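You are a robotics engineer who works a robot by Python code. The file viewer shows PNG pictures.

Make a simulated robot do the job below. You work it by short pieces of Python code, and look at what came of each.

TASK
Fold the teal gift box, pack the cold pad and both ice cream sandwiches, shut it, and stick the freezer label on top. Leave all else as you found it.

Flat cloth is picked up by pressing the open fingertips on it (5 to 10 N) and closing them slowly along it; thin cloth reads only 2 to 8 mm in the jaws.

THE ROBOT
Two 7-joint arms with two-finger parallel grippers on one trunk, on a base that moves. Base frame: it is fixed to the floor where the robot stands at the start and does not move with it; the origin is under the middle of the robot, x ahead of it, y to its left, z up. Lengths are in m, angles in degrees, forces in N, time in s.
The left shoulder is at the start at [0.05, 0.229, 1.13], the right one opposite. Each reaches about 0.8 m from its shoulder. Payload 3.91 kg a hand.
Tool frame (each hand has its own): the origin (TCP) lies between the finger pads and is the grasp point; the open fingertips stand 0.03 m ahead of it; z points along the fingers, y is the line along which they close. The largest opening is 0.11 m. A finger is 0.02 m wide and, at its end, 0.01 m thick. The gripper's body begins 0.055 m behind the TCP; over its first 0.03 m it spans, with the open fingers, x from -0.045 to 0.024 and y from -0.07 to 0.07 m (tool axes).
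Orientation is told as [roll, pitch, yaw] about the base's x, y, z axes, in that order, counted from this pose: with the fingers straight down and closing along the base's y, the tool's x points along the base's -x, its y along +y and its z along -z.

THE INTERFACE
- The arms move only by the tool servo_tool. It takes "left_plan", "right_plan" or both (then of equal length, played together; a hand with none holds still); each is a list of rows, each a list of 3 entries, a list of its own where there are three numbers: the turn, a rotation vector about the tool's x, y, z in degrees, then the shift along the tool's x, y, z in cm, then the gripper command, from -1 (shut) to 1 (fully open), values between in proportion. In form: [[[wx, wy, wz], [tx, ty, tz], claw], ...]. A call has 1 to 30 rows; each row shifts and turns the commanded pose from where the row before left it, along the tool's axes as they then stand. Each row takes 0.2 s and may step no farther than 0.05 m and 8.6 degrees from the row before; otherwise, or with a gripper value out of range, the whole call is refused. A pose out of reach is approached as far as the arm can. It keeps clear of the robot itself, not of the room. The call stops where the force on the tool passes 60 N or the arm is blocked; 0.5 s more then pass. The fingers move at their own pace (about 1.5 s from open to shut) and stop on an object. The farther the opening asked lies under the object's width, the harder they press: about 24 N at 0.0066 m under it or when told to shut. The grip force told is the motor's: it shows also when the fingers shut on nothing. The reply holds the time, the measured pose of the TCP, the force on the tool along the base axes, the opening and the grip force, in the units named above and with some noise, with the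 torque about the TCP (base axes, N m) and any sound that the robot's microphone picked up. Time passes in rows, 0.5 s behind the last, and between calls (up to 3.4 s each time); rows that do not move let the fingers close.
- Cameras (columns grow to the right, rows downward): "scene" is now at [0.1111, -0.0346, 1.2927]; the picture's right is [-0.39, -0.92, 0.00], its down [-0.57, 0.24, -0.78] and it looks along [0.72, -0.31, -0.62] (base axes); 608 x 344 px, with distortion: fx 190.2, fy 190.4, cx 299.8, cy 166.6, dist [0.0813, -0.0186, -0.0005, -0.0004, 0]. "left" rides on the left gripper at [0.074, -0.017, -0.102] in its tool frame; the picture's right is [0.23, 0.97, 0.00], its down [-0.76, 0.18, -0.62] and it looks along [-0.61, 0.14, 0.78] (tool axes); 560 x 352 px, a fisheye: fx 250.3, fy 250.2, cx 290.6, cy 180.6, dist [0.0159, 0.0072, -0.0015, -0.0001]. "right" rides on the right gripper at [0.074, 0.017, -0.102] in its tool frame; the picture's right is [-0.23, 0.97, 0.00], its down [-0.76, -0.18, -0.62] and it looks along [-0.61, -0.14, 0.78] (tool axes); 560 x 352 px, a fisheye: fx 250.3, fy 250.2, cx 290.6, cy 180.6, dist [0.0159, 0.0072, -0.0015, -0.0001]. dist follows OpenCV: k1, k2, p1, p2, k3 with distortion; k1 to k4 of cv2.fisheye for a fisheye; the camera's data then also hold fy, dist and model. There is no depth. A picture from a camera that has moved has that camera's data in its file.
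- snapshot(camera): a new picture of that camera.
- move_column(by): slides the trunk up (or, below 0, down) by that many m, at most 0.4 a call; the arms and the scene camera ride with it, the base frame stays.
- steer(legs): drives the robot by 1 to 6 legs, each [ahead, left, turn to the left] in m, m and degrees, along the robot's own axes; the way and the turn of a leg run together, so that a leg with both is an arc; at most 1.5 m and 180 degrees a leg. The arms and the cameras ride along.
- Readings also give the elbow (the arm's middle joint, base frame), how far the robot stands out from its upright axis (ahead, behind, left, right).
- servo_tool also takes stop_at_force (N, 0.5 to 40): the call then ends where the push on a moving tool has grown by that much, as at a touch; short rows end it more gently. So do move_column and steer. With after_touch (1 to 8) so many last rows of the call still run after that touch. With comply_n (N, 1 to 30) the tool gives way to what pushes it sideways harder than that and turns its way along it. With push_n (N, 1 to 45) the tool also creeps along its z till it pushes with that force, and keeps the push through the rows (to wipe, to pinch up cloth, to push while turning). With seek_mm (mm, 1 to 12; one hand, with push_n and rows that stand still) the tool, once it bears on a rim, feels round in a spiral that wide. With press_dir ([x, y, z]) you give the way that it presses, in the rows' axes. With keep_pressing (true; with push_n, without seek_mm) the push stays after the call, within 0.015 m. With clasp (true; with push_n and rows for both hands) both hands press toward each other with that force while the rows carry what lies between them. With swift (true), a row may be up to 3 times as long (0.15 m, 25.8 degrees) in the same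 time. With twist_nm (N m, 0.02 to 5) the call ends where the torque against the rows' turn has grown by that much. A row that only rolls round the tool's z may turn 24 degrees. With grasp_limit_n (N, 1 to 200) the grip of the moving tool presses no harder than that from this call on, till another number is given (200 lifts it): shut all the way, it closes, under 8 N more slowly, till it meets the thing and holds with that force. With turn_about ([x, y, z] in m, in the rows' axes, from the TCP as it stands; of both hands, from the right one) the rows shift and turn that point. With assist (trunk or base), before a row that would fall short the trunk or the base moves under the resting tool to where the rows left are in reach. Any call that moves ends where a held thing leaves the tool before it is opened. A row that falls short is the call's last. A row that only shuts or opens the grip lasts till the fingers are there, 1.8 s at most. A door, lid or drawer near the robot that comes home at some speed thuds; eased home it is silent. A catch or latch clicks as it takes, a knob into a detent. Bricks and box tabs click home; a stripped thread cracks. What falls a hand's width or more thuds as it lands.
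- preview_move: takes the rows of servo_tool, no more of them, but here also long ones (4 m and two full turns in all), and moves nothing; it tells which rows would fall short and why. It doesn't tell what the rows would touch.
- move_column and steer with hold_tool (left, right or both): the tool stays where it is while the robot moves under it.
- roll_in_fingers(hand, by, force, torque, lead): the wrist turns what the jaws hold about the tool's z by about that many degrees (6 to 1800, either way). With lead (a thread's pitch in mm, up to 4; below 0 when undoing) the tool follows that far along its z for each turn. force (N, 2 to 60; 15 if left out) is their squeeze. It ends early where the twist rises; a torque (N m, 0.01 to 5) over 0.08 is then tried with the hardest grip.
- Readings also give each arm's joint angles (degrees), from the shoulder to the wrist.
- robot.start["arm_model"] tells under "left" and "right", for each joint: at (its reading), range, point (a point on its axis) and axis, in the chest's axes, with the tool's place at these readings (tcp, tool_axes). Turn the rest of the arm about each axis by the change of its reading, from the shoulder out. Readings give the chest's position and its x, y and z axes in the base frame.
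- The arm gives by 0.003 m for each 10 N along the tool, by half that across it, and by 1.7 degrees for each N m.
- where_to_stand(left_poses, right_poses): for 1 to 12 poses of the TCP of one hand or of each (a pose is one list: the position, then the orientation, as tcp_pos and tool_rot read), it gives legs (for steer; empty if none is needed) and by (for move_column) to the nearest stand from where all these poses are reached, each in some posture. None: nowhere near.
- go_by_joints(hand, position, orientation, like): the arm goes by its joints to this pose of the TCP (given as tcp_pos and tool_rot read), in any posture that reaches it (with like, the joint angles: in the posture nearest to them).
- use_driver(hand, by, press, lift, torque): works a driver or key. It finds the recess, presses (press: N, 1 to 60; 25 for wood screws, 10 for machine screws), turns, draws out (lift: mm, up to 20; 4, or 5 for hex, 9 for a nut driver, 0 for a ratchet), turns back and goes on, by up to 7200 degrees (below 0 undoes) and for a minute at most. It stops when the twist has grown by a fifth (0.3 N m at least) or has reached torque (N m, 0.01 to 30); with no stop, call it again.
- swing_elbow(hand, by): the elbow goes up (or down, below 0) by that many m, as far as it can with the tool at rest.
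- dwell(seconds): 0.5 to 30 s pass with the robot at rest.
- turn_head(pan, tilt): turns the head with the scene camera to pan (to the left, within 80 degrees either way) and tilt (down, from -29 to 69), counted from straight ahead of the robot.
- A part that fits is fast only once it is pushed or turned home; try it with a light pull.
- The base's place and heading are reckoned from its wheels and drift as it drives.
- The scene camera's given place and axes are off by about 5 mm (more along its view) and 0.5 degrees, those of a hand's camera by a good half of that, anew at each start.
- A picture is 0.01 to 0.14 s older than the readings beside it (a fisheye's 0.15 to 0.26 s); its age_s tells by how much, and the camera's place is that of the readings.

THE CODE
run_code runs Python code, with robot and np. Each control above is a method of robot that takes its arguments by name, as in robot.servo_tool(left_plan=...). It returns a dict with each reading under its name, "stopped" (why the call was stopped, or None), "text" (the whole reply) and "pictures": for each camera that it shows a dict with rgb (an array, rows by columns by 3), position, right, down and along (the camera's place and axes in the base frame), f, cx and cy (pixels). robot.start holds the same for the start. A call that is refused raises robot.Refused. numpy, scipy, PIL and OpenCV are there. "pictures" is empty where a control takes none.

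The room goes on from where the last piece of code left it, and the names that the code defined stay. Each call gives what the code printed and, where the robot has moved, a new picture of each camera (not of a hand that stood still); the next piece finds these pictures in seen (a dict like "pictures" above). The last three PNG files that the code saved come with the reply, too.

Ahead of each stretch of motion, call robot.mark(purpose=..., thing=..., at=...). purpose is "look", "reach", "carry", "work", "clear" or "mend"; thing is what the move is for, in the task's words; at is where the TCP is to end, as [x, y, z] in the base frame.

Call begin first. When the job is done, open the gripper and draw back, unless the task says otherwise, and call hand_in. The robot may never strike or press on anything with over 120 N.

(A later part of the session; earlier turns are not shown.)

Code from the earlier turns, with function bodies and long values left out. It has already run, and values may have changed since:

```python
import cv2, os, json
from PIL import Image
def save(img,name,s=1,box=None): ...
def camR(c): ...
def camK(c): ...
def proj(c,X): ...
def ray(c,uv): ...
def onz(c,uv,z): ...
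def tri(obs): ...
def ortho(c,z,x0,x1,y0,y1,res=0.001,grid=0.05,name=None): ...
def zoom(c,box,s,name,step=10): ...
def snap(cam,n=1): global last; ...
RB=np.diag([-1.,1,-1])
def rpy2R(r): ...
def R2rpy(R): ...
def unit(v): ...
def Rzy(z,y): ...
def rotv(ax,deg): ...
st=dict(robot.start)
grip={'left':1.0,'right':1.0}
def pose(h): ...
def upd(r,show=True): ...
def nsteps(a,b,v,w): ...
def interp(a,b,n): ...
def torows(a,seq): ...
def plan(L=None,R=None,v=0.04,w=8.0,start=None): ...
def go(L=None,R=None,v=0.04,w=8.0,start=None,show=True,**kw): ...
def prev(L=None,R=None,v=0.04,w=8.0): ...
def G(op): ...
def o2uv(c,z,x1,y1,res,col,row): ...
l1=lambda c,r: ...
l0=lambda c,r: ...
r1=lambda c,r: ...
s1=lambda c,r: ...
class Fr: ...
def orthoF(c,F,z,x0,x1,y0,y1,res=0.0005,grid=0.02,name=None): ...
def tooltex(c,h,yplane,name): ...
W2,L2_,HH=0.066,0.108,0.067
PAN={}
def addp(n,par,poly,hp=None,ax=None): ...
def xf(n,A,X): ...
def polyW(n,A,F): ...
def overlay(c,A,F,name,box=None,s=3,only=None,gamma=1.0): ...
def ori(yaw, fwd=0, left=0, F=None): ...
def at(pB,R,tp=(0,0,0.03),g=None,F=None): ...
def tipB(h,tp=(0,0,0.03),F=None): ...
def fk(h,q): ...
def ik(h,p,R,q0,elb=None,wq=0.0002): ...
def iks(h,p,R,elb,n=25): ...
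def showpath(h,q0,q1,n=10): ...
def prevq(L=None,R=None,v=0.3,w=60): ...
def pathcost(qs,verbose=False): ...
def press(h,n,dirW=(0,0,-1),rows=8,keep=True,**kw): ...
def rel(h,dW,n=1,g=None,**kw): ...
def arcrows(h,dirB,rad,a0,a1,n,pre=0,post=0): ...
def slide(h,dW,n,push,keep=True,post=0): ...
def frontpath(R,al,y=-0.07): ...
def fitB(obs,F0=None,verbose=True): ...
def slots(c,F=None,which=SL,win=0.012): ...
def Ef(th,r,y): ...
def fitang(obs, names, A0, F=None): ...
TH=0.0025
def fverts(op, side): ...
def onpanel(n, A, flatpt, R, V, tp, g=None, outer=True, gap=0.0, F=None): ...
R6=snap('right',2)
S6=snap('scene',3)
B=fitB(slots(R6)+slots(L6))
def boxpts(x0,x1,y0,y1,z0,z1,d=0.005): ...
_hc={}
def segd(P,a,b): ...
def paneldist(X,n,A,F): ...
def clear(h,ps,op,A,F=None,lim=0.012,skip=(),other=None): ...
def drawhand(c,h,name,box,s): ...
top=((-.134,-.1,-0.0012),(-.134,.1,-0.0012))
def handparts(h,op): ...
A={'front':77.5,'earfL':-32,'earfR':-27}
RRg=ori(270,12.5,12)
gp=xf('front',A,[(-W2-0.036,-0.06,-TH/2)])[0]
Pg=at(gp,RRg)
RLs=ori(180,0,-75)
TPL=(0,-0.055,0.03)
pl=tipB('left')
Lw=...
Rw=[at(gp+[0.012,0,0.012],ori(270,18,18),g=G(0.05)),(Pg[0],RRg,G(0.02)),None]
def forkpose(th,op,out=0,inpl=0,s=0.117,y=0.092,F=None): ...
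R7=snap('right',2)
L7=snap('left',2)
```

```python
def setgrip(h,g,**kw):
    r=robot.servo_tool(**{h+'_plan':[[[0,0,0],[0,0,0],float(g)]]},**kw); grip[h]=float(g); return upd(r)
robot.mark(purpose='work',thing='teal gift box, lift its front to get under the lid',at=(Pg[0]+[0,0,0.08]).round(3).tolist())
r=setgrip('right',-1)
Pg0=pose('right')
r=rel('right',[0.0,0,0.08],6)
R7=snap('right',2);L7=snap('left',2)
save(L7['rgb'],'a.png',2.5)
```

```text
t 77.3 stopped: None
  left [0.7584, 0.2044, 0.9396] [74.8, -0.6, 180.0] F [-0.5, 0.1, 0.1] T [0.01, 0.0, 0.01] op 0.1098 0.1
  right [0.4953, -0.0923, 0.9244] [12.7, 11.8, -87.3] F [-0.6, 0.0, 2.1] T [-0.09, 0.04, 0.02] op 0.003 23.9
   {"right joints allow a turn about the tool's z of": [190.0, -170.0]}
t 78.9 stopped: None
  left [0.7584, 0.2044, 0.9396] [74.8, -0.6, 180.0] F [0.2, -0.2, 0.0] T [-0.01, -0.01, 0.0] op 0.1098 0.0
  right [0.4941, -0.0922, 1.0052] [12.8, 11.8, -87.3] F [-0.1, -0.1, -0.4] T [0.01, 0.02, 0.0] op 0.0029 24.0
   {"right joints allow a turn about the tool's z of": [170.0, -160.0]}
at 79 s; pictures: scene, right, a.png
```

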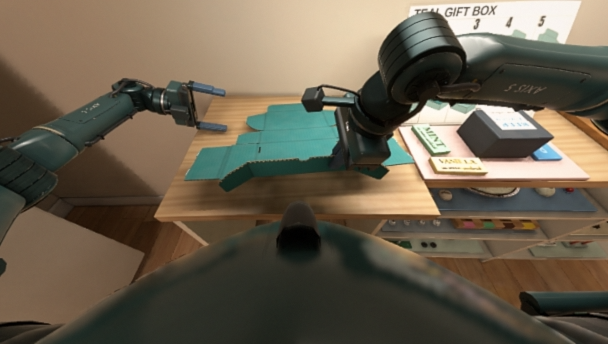

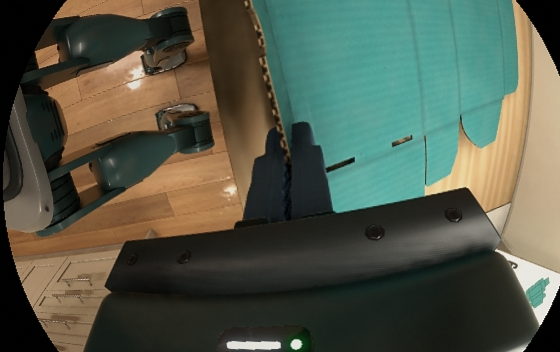

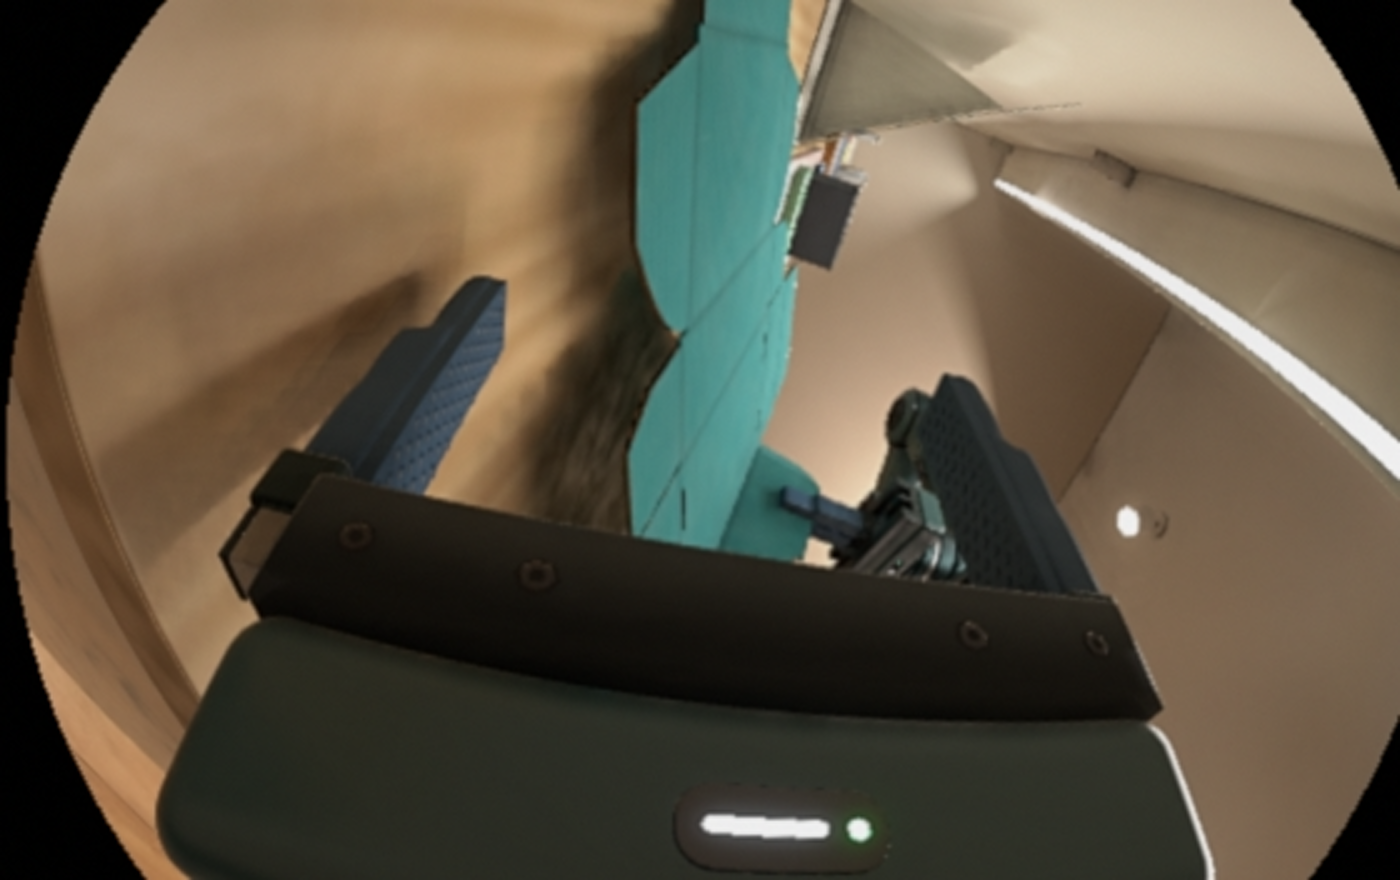

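```python
TH=0.003
def onplane(c,uv,P0,n):
    v=ray(c,uv); t=((np.asarray(P0)-c['position'])@n)/(v@n); return c['position']+v*t[:,None]
print(B.inv(onplane(L7,[(254,97),(255,41)],B.p(0,0.156,0),B.R[:,1])))
print(B.inv(onplane(L7,[(251.5,181)],B.p(0,0.167,0),B.R[:,1])))
```

```text
[[0.1848 0.156  0.0259]
 [0.2284 0.156  0.0181]]
[[0.1122 0.167  0.0404]]
at 79 s; pictures: none, as the robot has not moved
```

```python
robot.mark(purpose='reach',thing='teal gift box, under the lid',at=at((0.18,0.092,0.024),ori(180,0,-84),TPL)[0].round(3).tolist())
r=go(L=[at((0.181,0.168,0.012),RLs,TPL),at((0.180,0.130,0.012),ori(180,0,-77),TPL),at((0.180,0.092,0.025),ori(180,0,-84),TPL)],v=0.014)
print(tipB('left',TPL))
robot.mark(purpose='carry',thing='teal gift box, set its front down',at=Pg0[0].round(3).tolist())
r=go(R=[(Pg0[0]+[0,0,0.0005],Pg0[1])],v=0.014)
R7=snap('right',2);L7=snap('left',2)
save(L7['rgb'],'a.png',2.5)
```

```text
t 81.3 stopped: None
  left [0.7567, 0.088, 0.9456] [83.9, 0.0, 179.8] F [-0.4, 0.0, -0.8] T [0.0, -0.01, 0.02] op 0.1098 0.1
  right [0.4942, -0.0921, 1.005] [12.8, 11.8, -87.5] F [-0.5, -1.0, -0.4] T [0.03, 0.02, -0.06] op 0.0029 24.1
   {"left joints allow a turn about the tool's z of": [180.0, -200.0]}
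[0.1812 0.0917 0.0257]
t 82.8 stopped: None
  left [0.7564, 0.088, 0.9451] [83.9, 0.0, 179.8] F [0.2, 0.1, -0.8] T [-0.01, 0.01, -0.01] op 0.1098 0.1
  right [0.4956, -0.0946, 0.9243] [12.8, 11.6, -87.3] F [-0.6, -0.5, 3.4] T [0.25, 0.04, 0.0] op 0.0029 24.2
   {"right joints allow a turn about the tool's z of": [190.0, -170.0]}
at 83 s; pictures: scene, right, left, a.png
```

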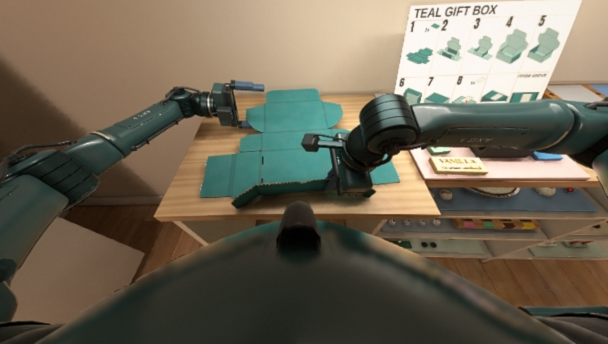

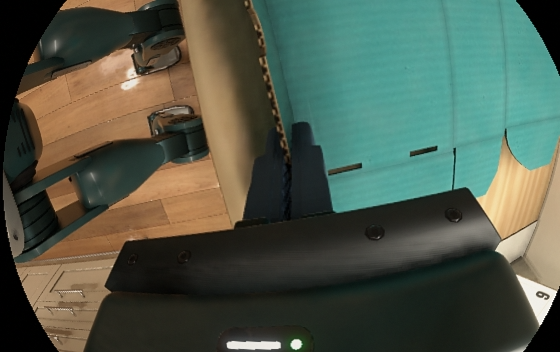

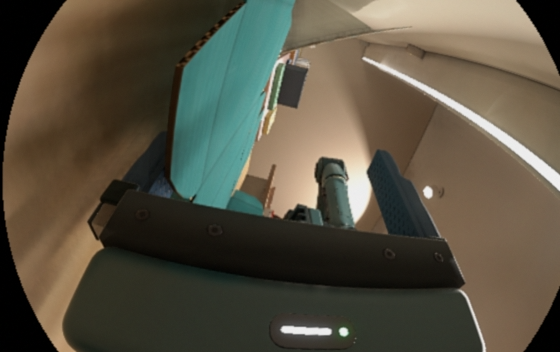

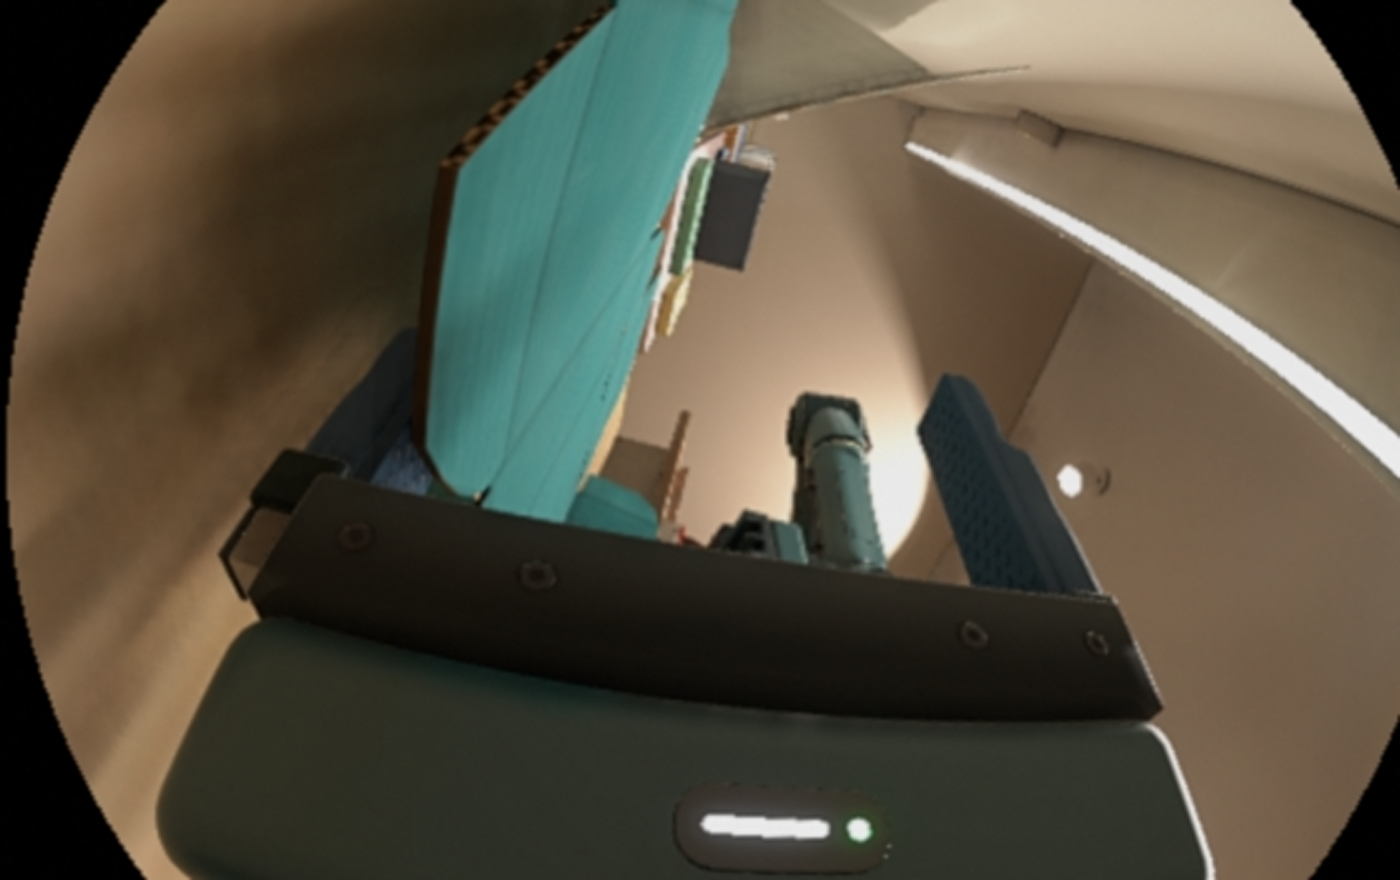

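```python
RRh=ori(270,-1,10); TPF=(0,0.0425+0.003,0.03)
Ph=at((0.0,-0.05,0.012),RRh,TPF,g=G(0.085))
print(clear('right',at((0.0,-0.05,0.002),RRh,TPF),0.085,dict(A,back=95)))
robot.mark(purpose='work',thing='teal gift box, hold the base down',at=at((0.0,-0.05,0.002),RRh,TPF)[0].round(3).tolist())
r=go(R=[(None,None,G(0.085)),None,(Pg0[0]+B.R@np.array([0.008,0.002,0.0]),ori(270,9,12),G(0.085)),Ph],v=0.007,w=3)
r=press('right',20,rows=8); print(tipB('right',TPF),tipB('left',TPL))
R7=snap('right',2);L7=snap('left',2);S7=snap('scene',2)
o=slots(R7)
overlay(R7,dict(A,back=14),B,'a.png',(60,0,520,240),3)
overlay(S7,dict(A,back=14),B,'b.png',(180,70,420,230),6)
```

```text
['f-/front 3', 'f-/desk 4', 'f+/base 0', 'f+/desk 3']
t 86.0 stopped: None
  left [0.7566, 0.0893, 0.9442] [83.8, 0.0, 179.8] F [0.3, 0.0, -0.4] T [-0.01, -0.03, -0.03] op 0.1098 0.0
  right [0.529, -0.0811, 0.9043] [-1.5, 9.9, -90.0] F [0.3, -0.6, 0.9] T [-0.02, -0.02, -0.01] op 0.085 0.0
   {"right joints allow a turn about the tool's z of": [190.0, -150.0]}
t 87.8 stopped: None
  left [0.7541, 0.0889, 0.9448] [83.9, 0.1, 179.8] F [0.3, 0.0, -2.9] T [-0.01, -0.04, 0.02] op 0.1098 0.0
  right [0.5302, -0.0814, 0.8919] [0.5, 10.0, -90.0] F [-4.2, -2.3, 19.7] T [-0.16, -0.69, -0.12] op 0.0843 0.0
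   {"right joints allow a turn about the tool's z of": [190.0, -150.0]}
[ 0.0009 -0.049   0.0007] [0.1787 0.0926 0.0249]
Rn [-0.032  -0.1008  0.    ];
at 88 s; pictures: scene, right, a.png, b.png
```

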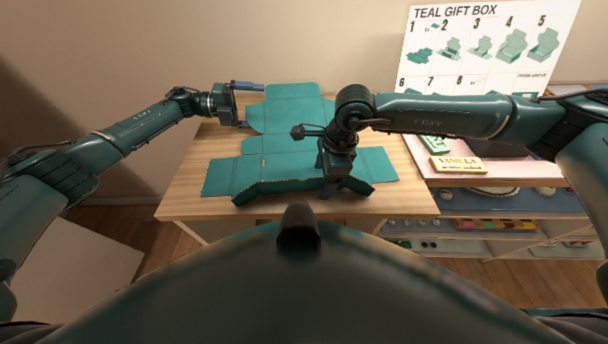

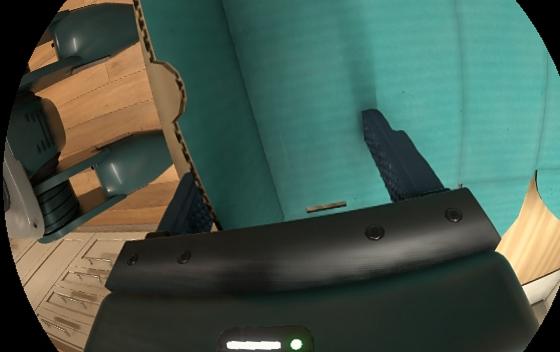

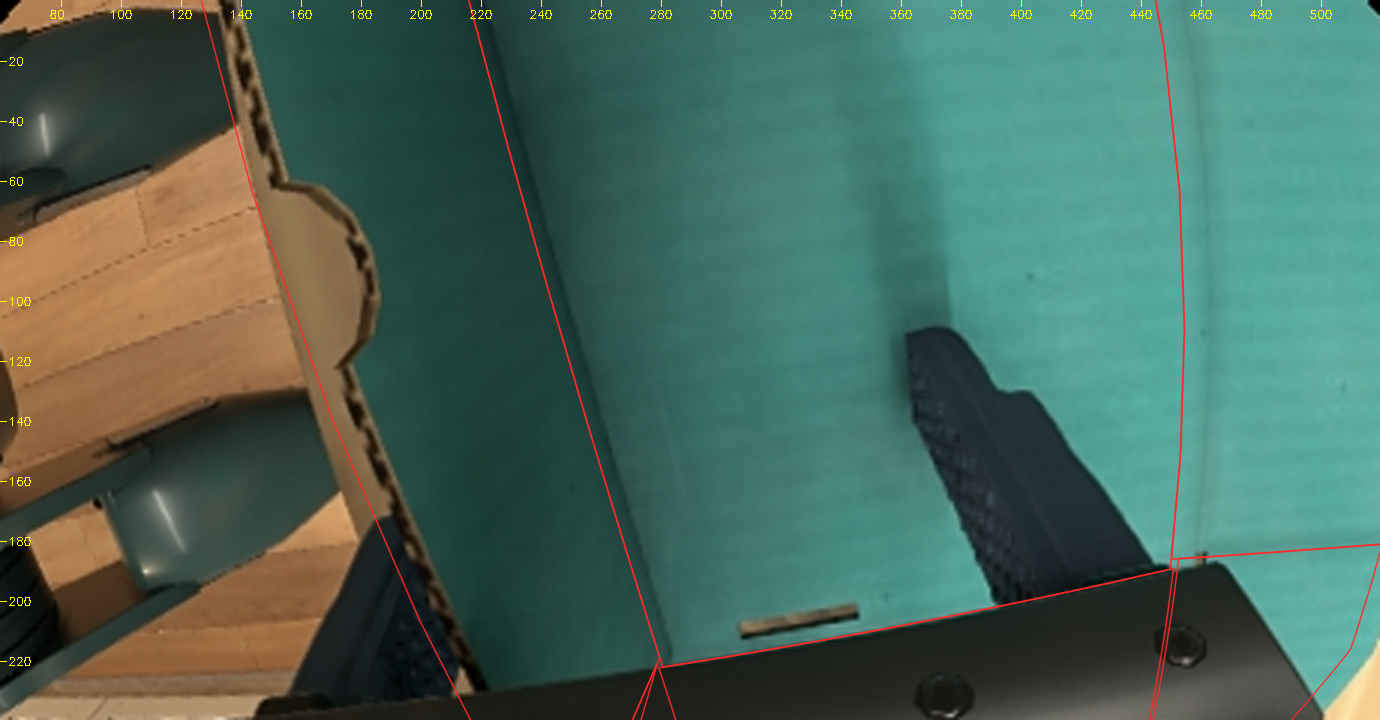

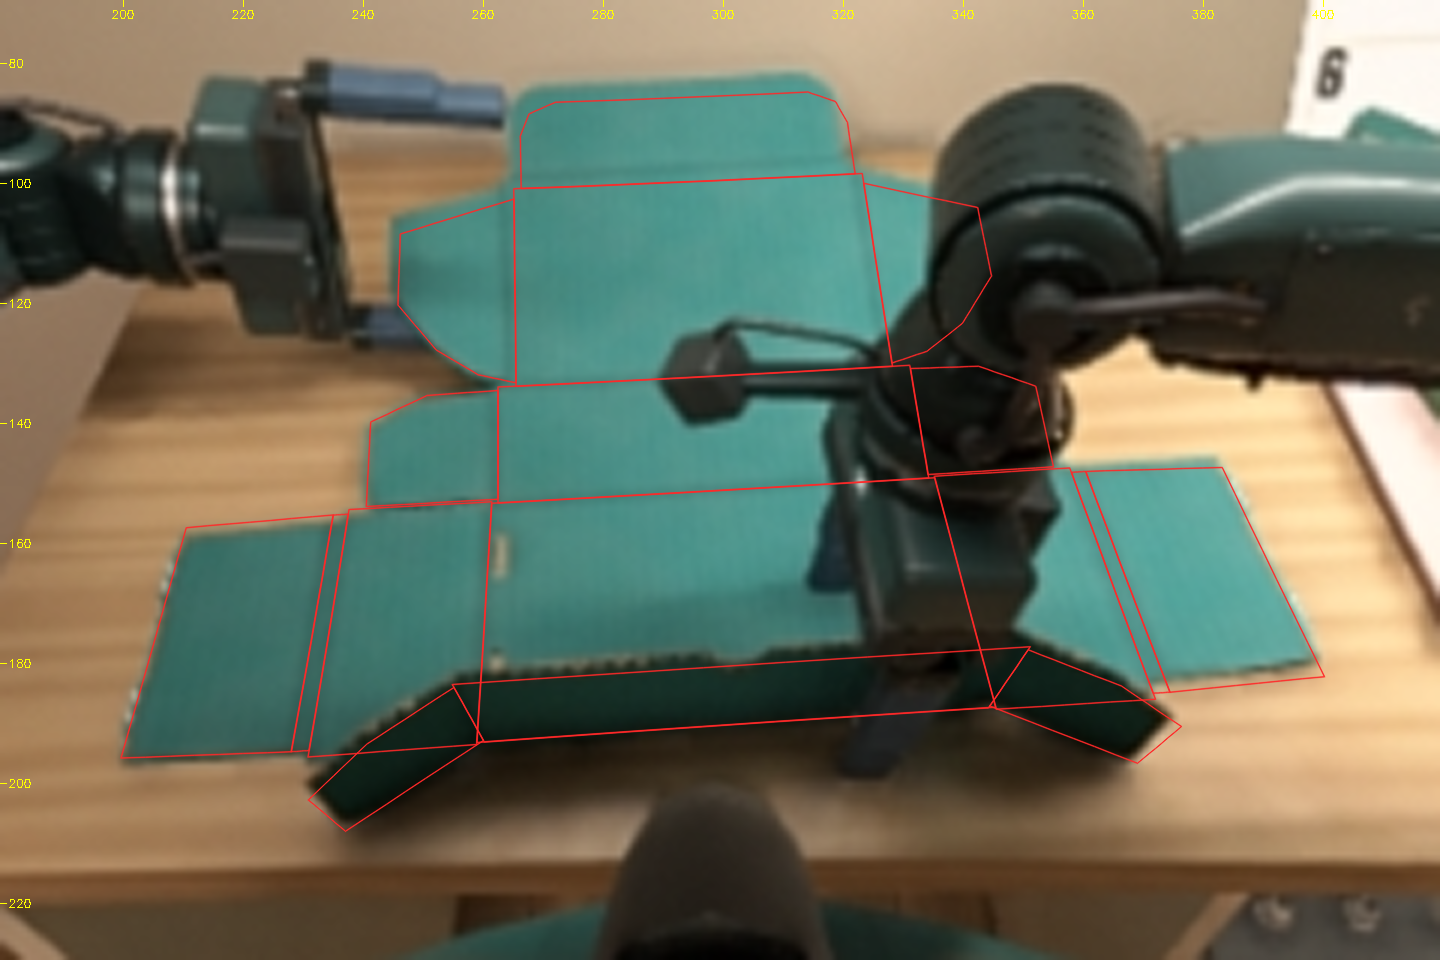

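```python
B=Fr(*B.p(0.003,0,0),B.yaw+0.3)
def forkat(th):
    op=np.interp(th,[20,90],[0.11,0.04]); out=np.interp(th,[15,35],[6,0]); inpl=np.interp(th,[30,120],[0,20])
    return forkpose(th,op,out,inpl,s=0.116,y=0.091),op
ths=[20,26,32,38,44,50,56,62,68,74,80,86,92]
W=[forkat(t)[0] for t in ths]
print(clear('right',pose('right'),0.085,dict(A,back=92,lid=6)),clear('left',W[-1],0.04,dict(A,back=92),other=(pose('right'),0.085)))
robot.mark(purpose='work',thing='teal gift box, raise the back wall',at=W[-1][0].round(3).tolist())
r=go(L=W,v=0.02,w=8.5)
R7=snap('right',2);L7=snap('left',2);S7=snap('scene',2)
o=slots(R7)
overlay(R7,dict(A,back=92),B,'a.png',(60,0,520,240),3)
overlay(S7,dict(A,back=92),B,'b.png',(180,40,420,230),5)
```

```text
['f-/front 7', 'f-/desk 1', 'f+/base -1', 'f+/desk 2'] ['f-/lid -0', 'f-/dustL -0', 'body/dustL 11']
t 91.3 stopped: None
  left [0.6236, 0.0897, 0.9851] [-9.0, 76.0, 81.7] F [1.5, 1.0, 0.3] T [0.0, -0.02, 0.01] op 0.0401 0.4
  right [0.5304, -0.0814, 0.8916] [0.8, 10.0, -90.0] F [-3.2, -2.6, 20.3] T [-0.16, -0.8, -0.07] op 0.0843 0.1
   {"left joints allow a turn about the tool's z of": [110.0, -300.0]}
Rn [-0.034  -0.1009  0.    ];
at 91 s; pictures: scene, left, a.png, b.png
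```

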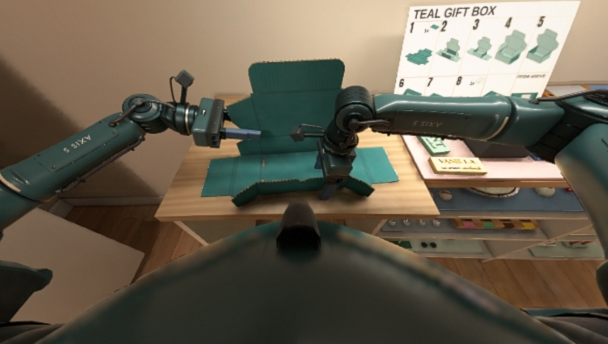

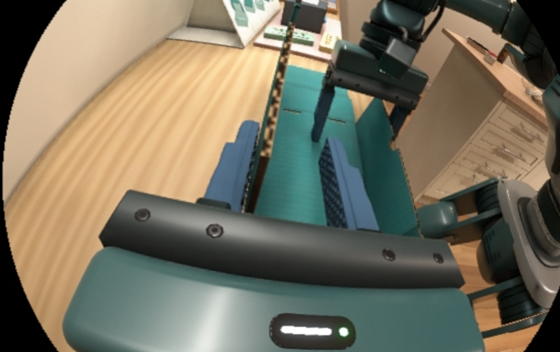

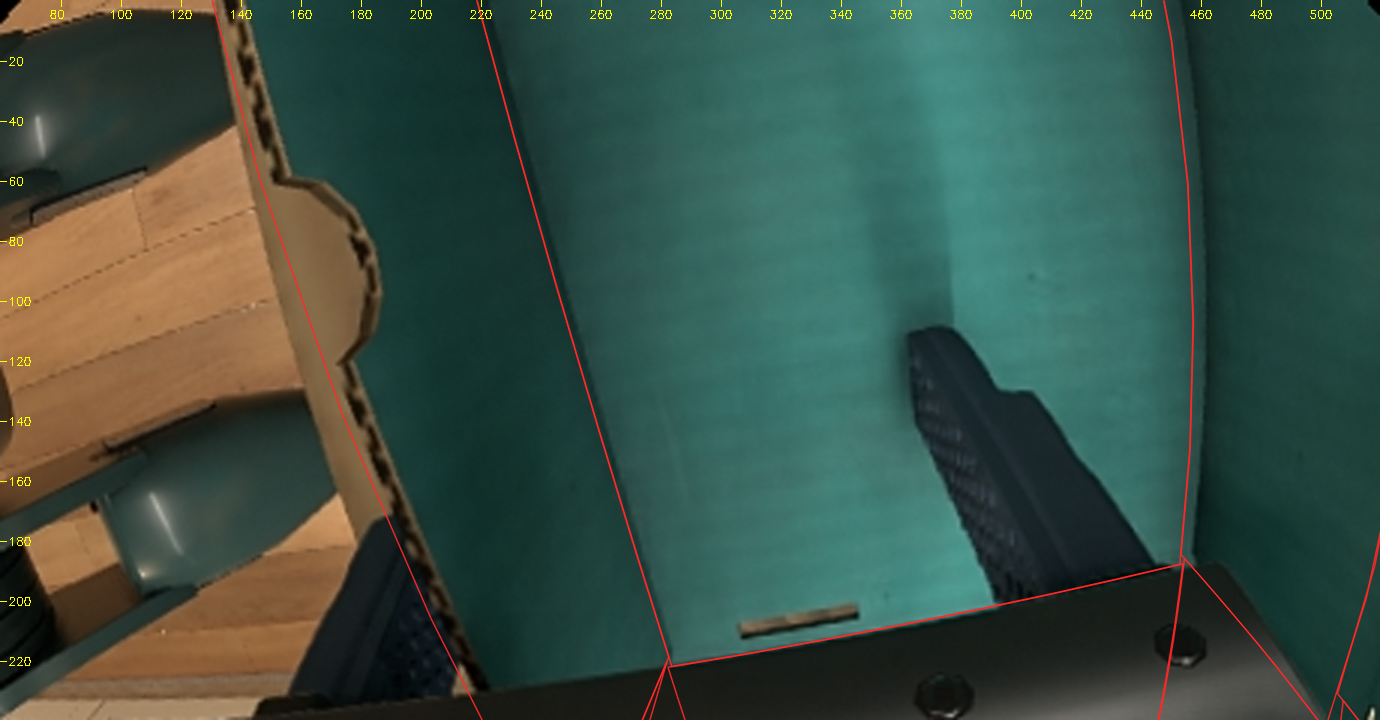

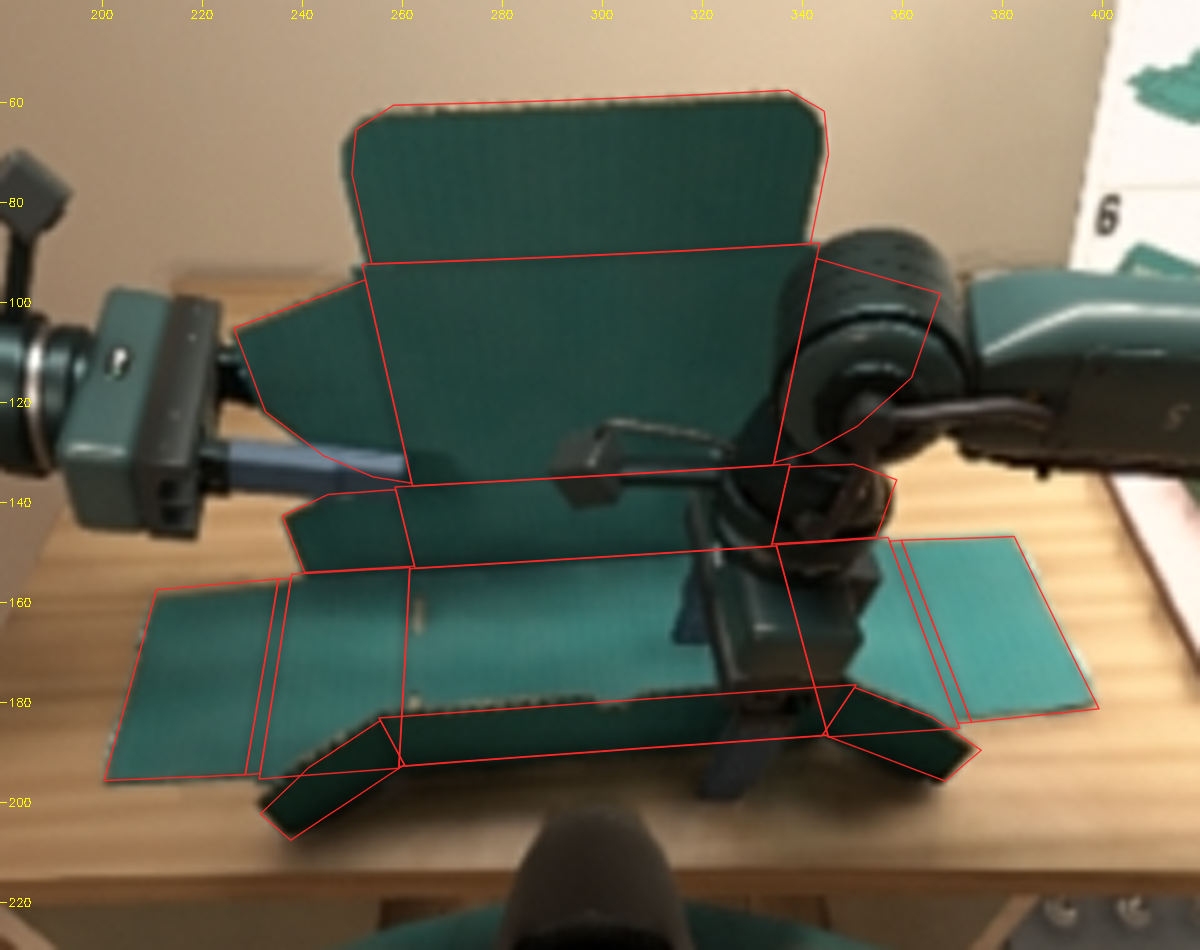

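```python
def lidgrip(th,dz=0.0,lid=0,F=None,dx=0):
    F=F or B
    R=F.R@rotv([0,-1,0],th+lid)@rotv([0,0,1],-10)@rotv([1,0,0],-90)@rotv([0,0,1],180)@RB
    return (F.p(xf('lid',{'back':th,'lid':lid},[(W2+0.116,0.081,-TH/2)])[0]+[dx,0,dz])-R@np.array([0,0,0.03]),R)
print(clear('left',lidgrip(92),0.003,dict(A,back=92),skip=[('f-','lid'),('f-','dustL'),('f+','lid'),('f+','dustL')]))
print(clear('left',lidgrip(140),0.003,dict(A,back=140),skip=[('f-','lid'),('f-','dustL'),('f+','lid'),('f+','dustL')]))
robot.mark(purpose='reach',thing='teal gift box, lid',at=lidgrip(92)[0].round(3).tolist())
r=go(L=[lidgrip(92)+(-1,),None],v=0.007)
RRe=ori(270,0,12)
Rw=[at((0.0,-0.055,0.088),RRh,TPF,g=G(0.085)),at((-0.10,-0.17,0.085),ori(270,0,15),g=-1),at((-0.135,-0.20,0.045),ori(270,0,18),g=-1)]
print(prevq(R=Rw,v=0.03,w=8),clear('right',Rw[-1],0,dict(A,back=138),lim=0.025))
robot.mark(purpose='reach',thing='teal gift box, right front ear',at=Rw[-1][0].round(3).tolist())
r=go(R=Rw,v=[0.022,0.035,0.02])
L7=snap('left',2);S7=snap('scene',2)
overlay(S7,dict(A,back=92),B,'b.png',(180,40,420,230),5)
print(tipB('right'))
```

```text
['body/dustL 4']
['body/dustL 4']
t 92.2 stopped: None
  left [0.6407, 0.088, 0.9834] [-13.2, 79.2, 77.5] F [1.2, 5.9, 5.3] T [0.42, -0.1, 0.01] op 0.0026 23.9
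  right [0.5303, -0.0813, 0.8916] [0.8, 9.8, -90.0] F [-3.1, -3.0, 20.0] T [-0.19, -0.82, -0.13] op 0.0843 0.0
   {"left joints allow a turn about the tool's z of": [110.0, -310.0]}
every row is in reach []
t 95.2 stopped: None
  left [0.6417, 0.086, 0.9835] [-12.6, 79.6, 77.8] F [1.3, 0.8, 6.0] T [0.21, -0.02, -0.02] op 0.0025 23.6
  right [0.445, -0.2375, 0.9318] [-2.0, 18.4, -90.1] F [-0.1, -0.1, 0.7] T [0.01, -0.01, 0.0] op 0.0002 19.3
   {"right joints allow a turn about the tool's z of": [210.0, -130.0]}
[-0.1348 -0.2003  0.0414]
at 95 s; pictures: scene, right, left, b.png
```

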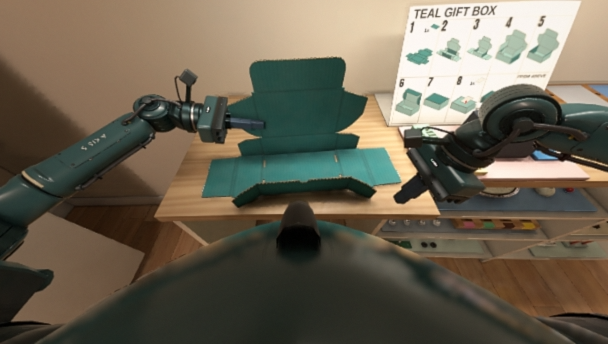

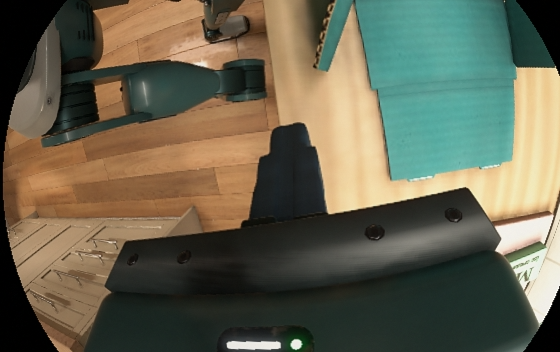

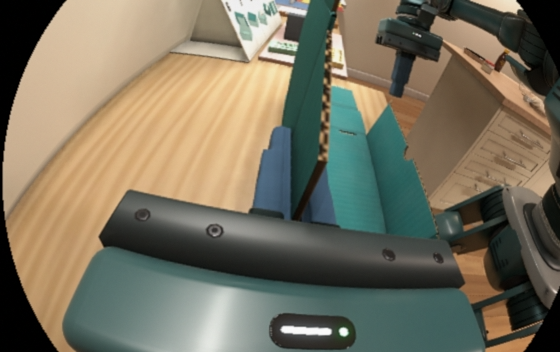

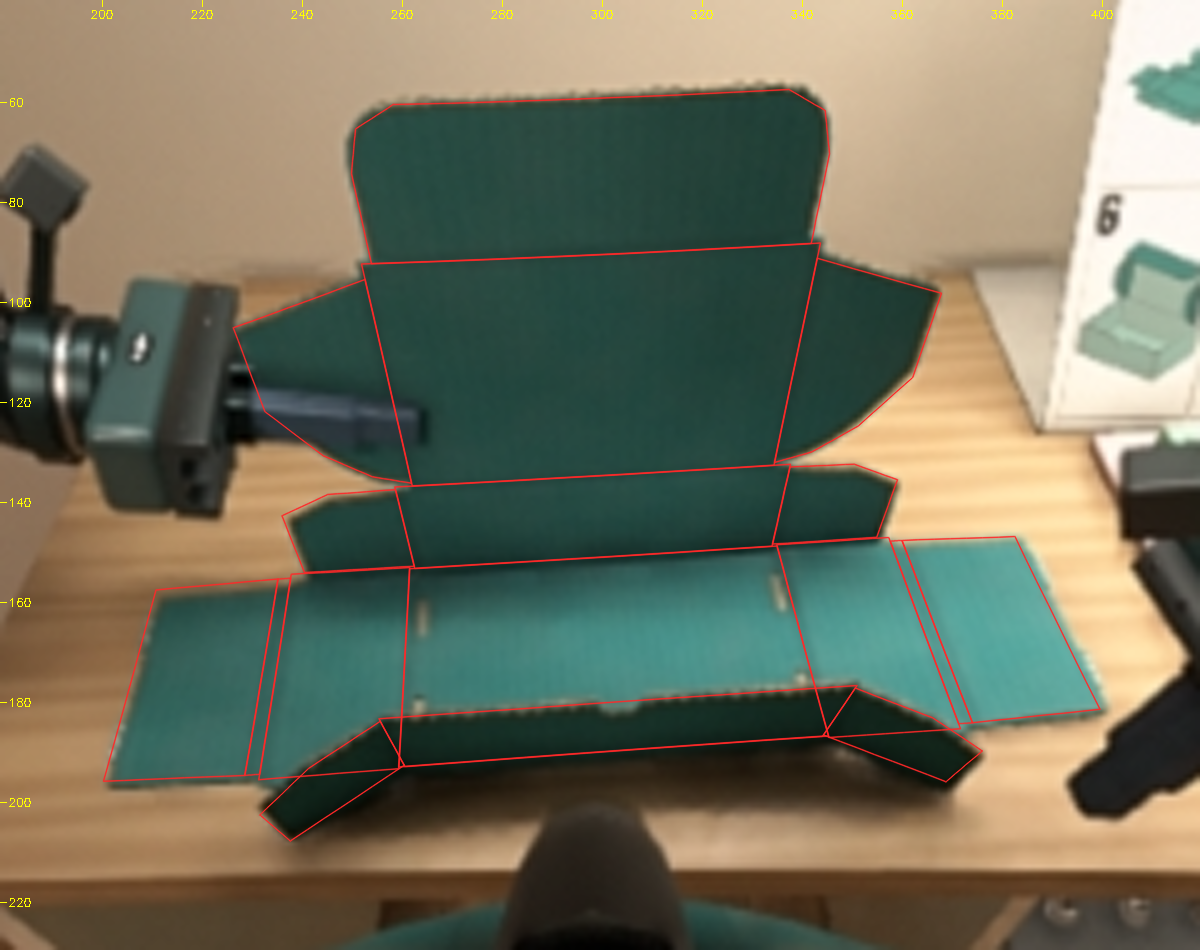

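```python
B=Fr(*B.p(-0.001,-0.002,0),B.yaw)
def rotabout(ps,P0,ax,deg):
    Q=rotv(ax,deg); return (P0+Q@(ps[0]-P0),Q@ps[1])
Pl92=pose('left'); hp=B.p(W2,0,-0.0015); hax=B.R@np.array([0,-1.,0])
W=[rotabout(Pl92,hp,hax,t-92) for t in(98,104,110,116,122,128,133,138)]
print(prevq(L=W,v=0.03,w=8))
robot.mark(purpose='work',thing='teal gift box, crease the back wall',at=W[-1][0].round(3).tolist())
r=go(L=W,v=0.02,w=8.5)
L7=snap('left',2);S7=snap('scene',2);R7=snap('right',2)
overlay(S7,dict(A,back=138),B,'b.png',(180,80,420,260),5)
overlay(L7,dict(A,back=138),B,'a.png',(20,0,540,240),3)
```

```text
every row is in reach
t 97.2 stopped: None
  left [0.5535, 0.0851, 0.9456] [-81.6, 41.3, 13.3] F [-0.2, 0.4, 4.7] T [-0.08, -0.17, 0.0] op 0.0025 24.2
  right [0.4454, -0.2374, 0.932] [-2.0, 18.3, -90.1] F [-0.4, 0.5, 0.3] T [0.0, 0.0, -0.01] op 0.0002 18.8
   {"left joints allow a turn about the tool's z of": [60.0, -360.0]}
at 97 s; pictures: scene, left, b.png, a.png
```

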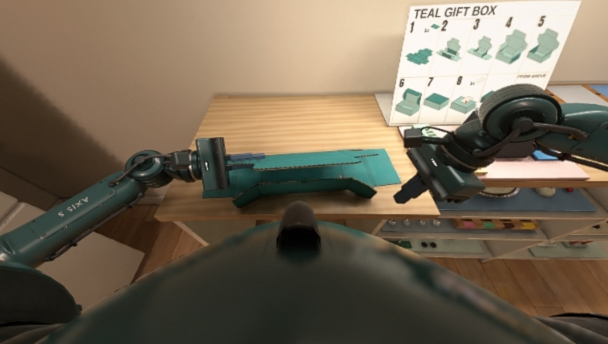

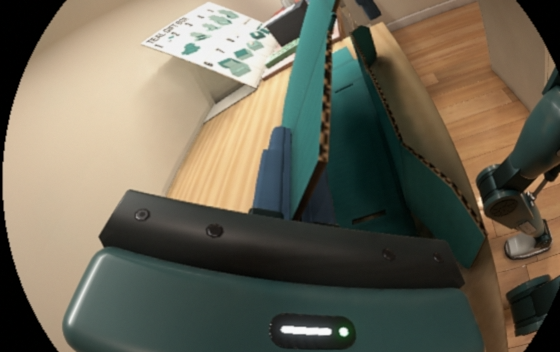

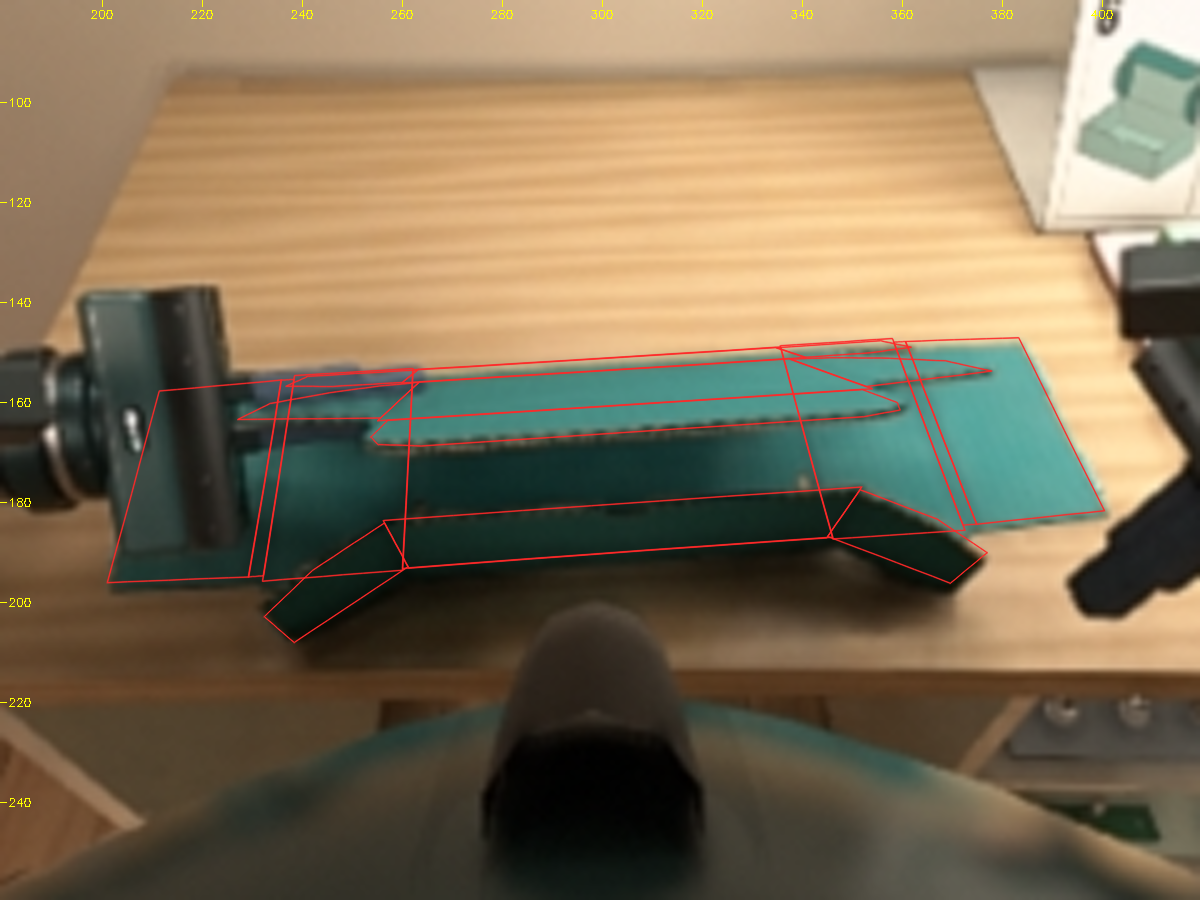

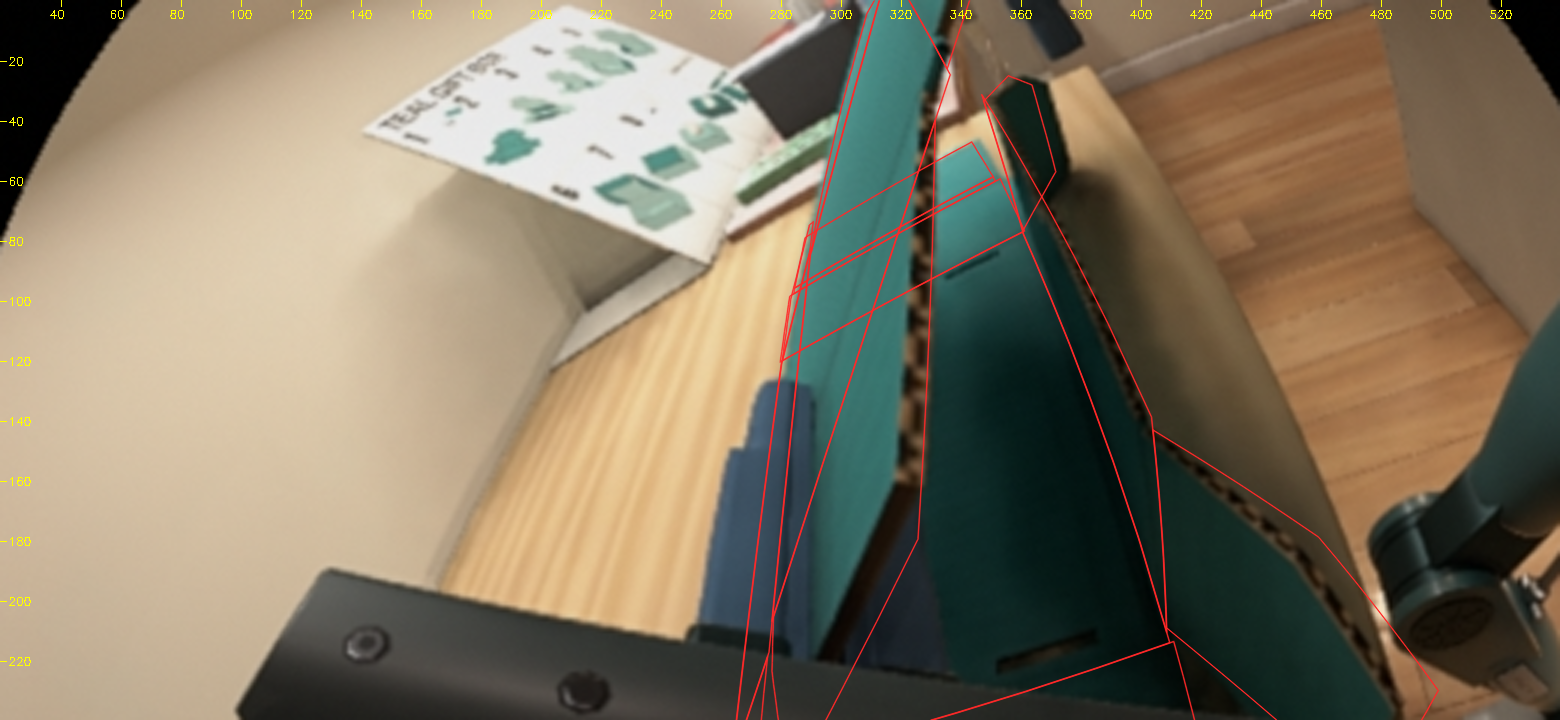

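```python
W=[rotabout(Pl92,hp,hax,t-92) for t in(131,123,115,107,99,91,84,78,73)]
robot.mark(purpose='work',thing='teal gift box, stand the back wall up',at=W[-1][0].round(3).tolist())
r=go(L=W,v=0.025,w=8.5,start={'left':rotabout(Pl92,hp,hax,138-92)+(-1,)})
L7=snap('left',2);S7=snap('scene',3);R7=snap('right',2)
A['back']=73
overlay(S7,A,B,'b.png',(180,40,420,230),5)
overlay(R7,A,B,'a.png',(200,0,560,240),4)
o=slots(S7)+slots(L7)
```

```text
t 99.5 stopped: None
  left [0.6826, 0.087, 0.9772] [61.6, 70.2, 150.3] F [2.4, -1.4, 6.1] T [0.02, -0.04, 0.04] op 0.0025 24.1
  right [0.4455, -0.2373, 0.932] [-2.0, 18.3, -90.1] F [-1.3, -0.5, 0.1] T [0.0, 0.01, -0.01] op 0.0002 19.1
   {"left joints allow a turn about the tool's z of": [120.0, -280.0]}
Lf [0.0309 0.101  0.    ];
at 99 s; pictures: scene, left, b.png, a.png
```

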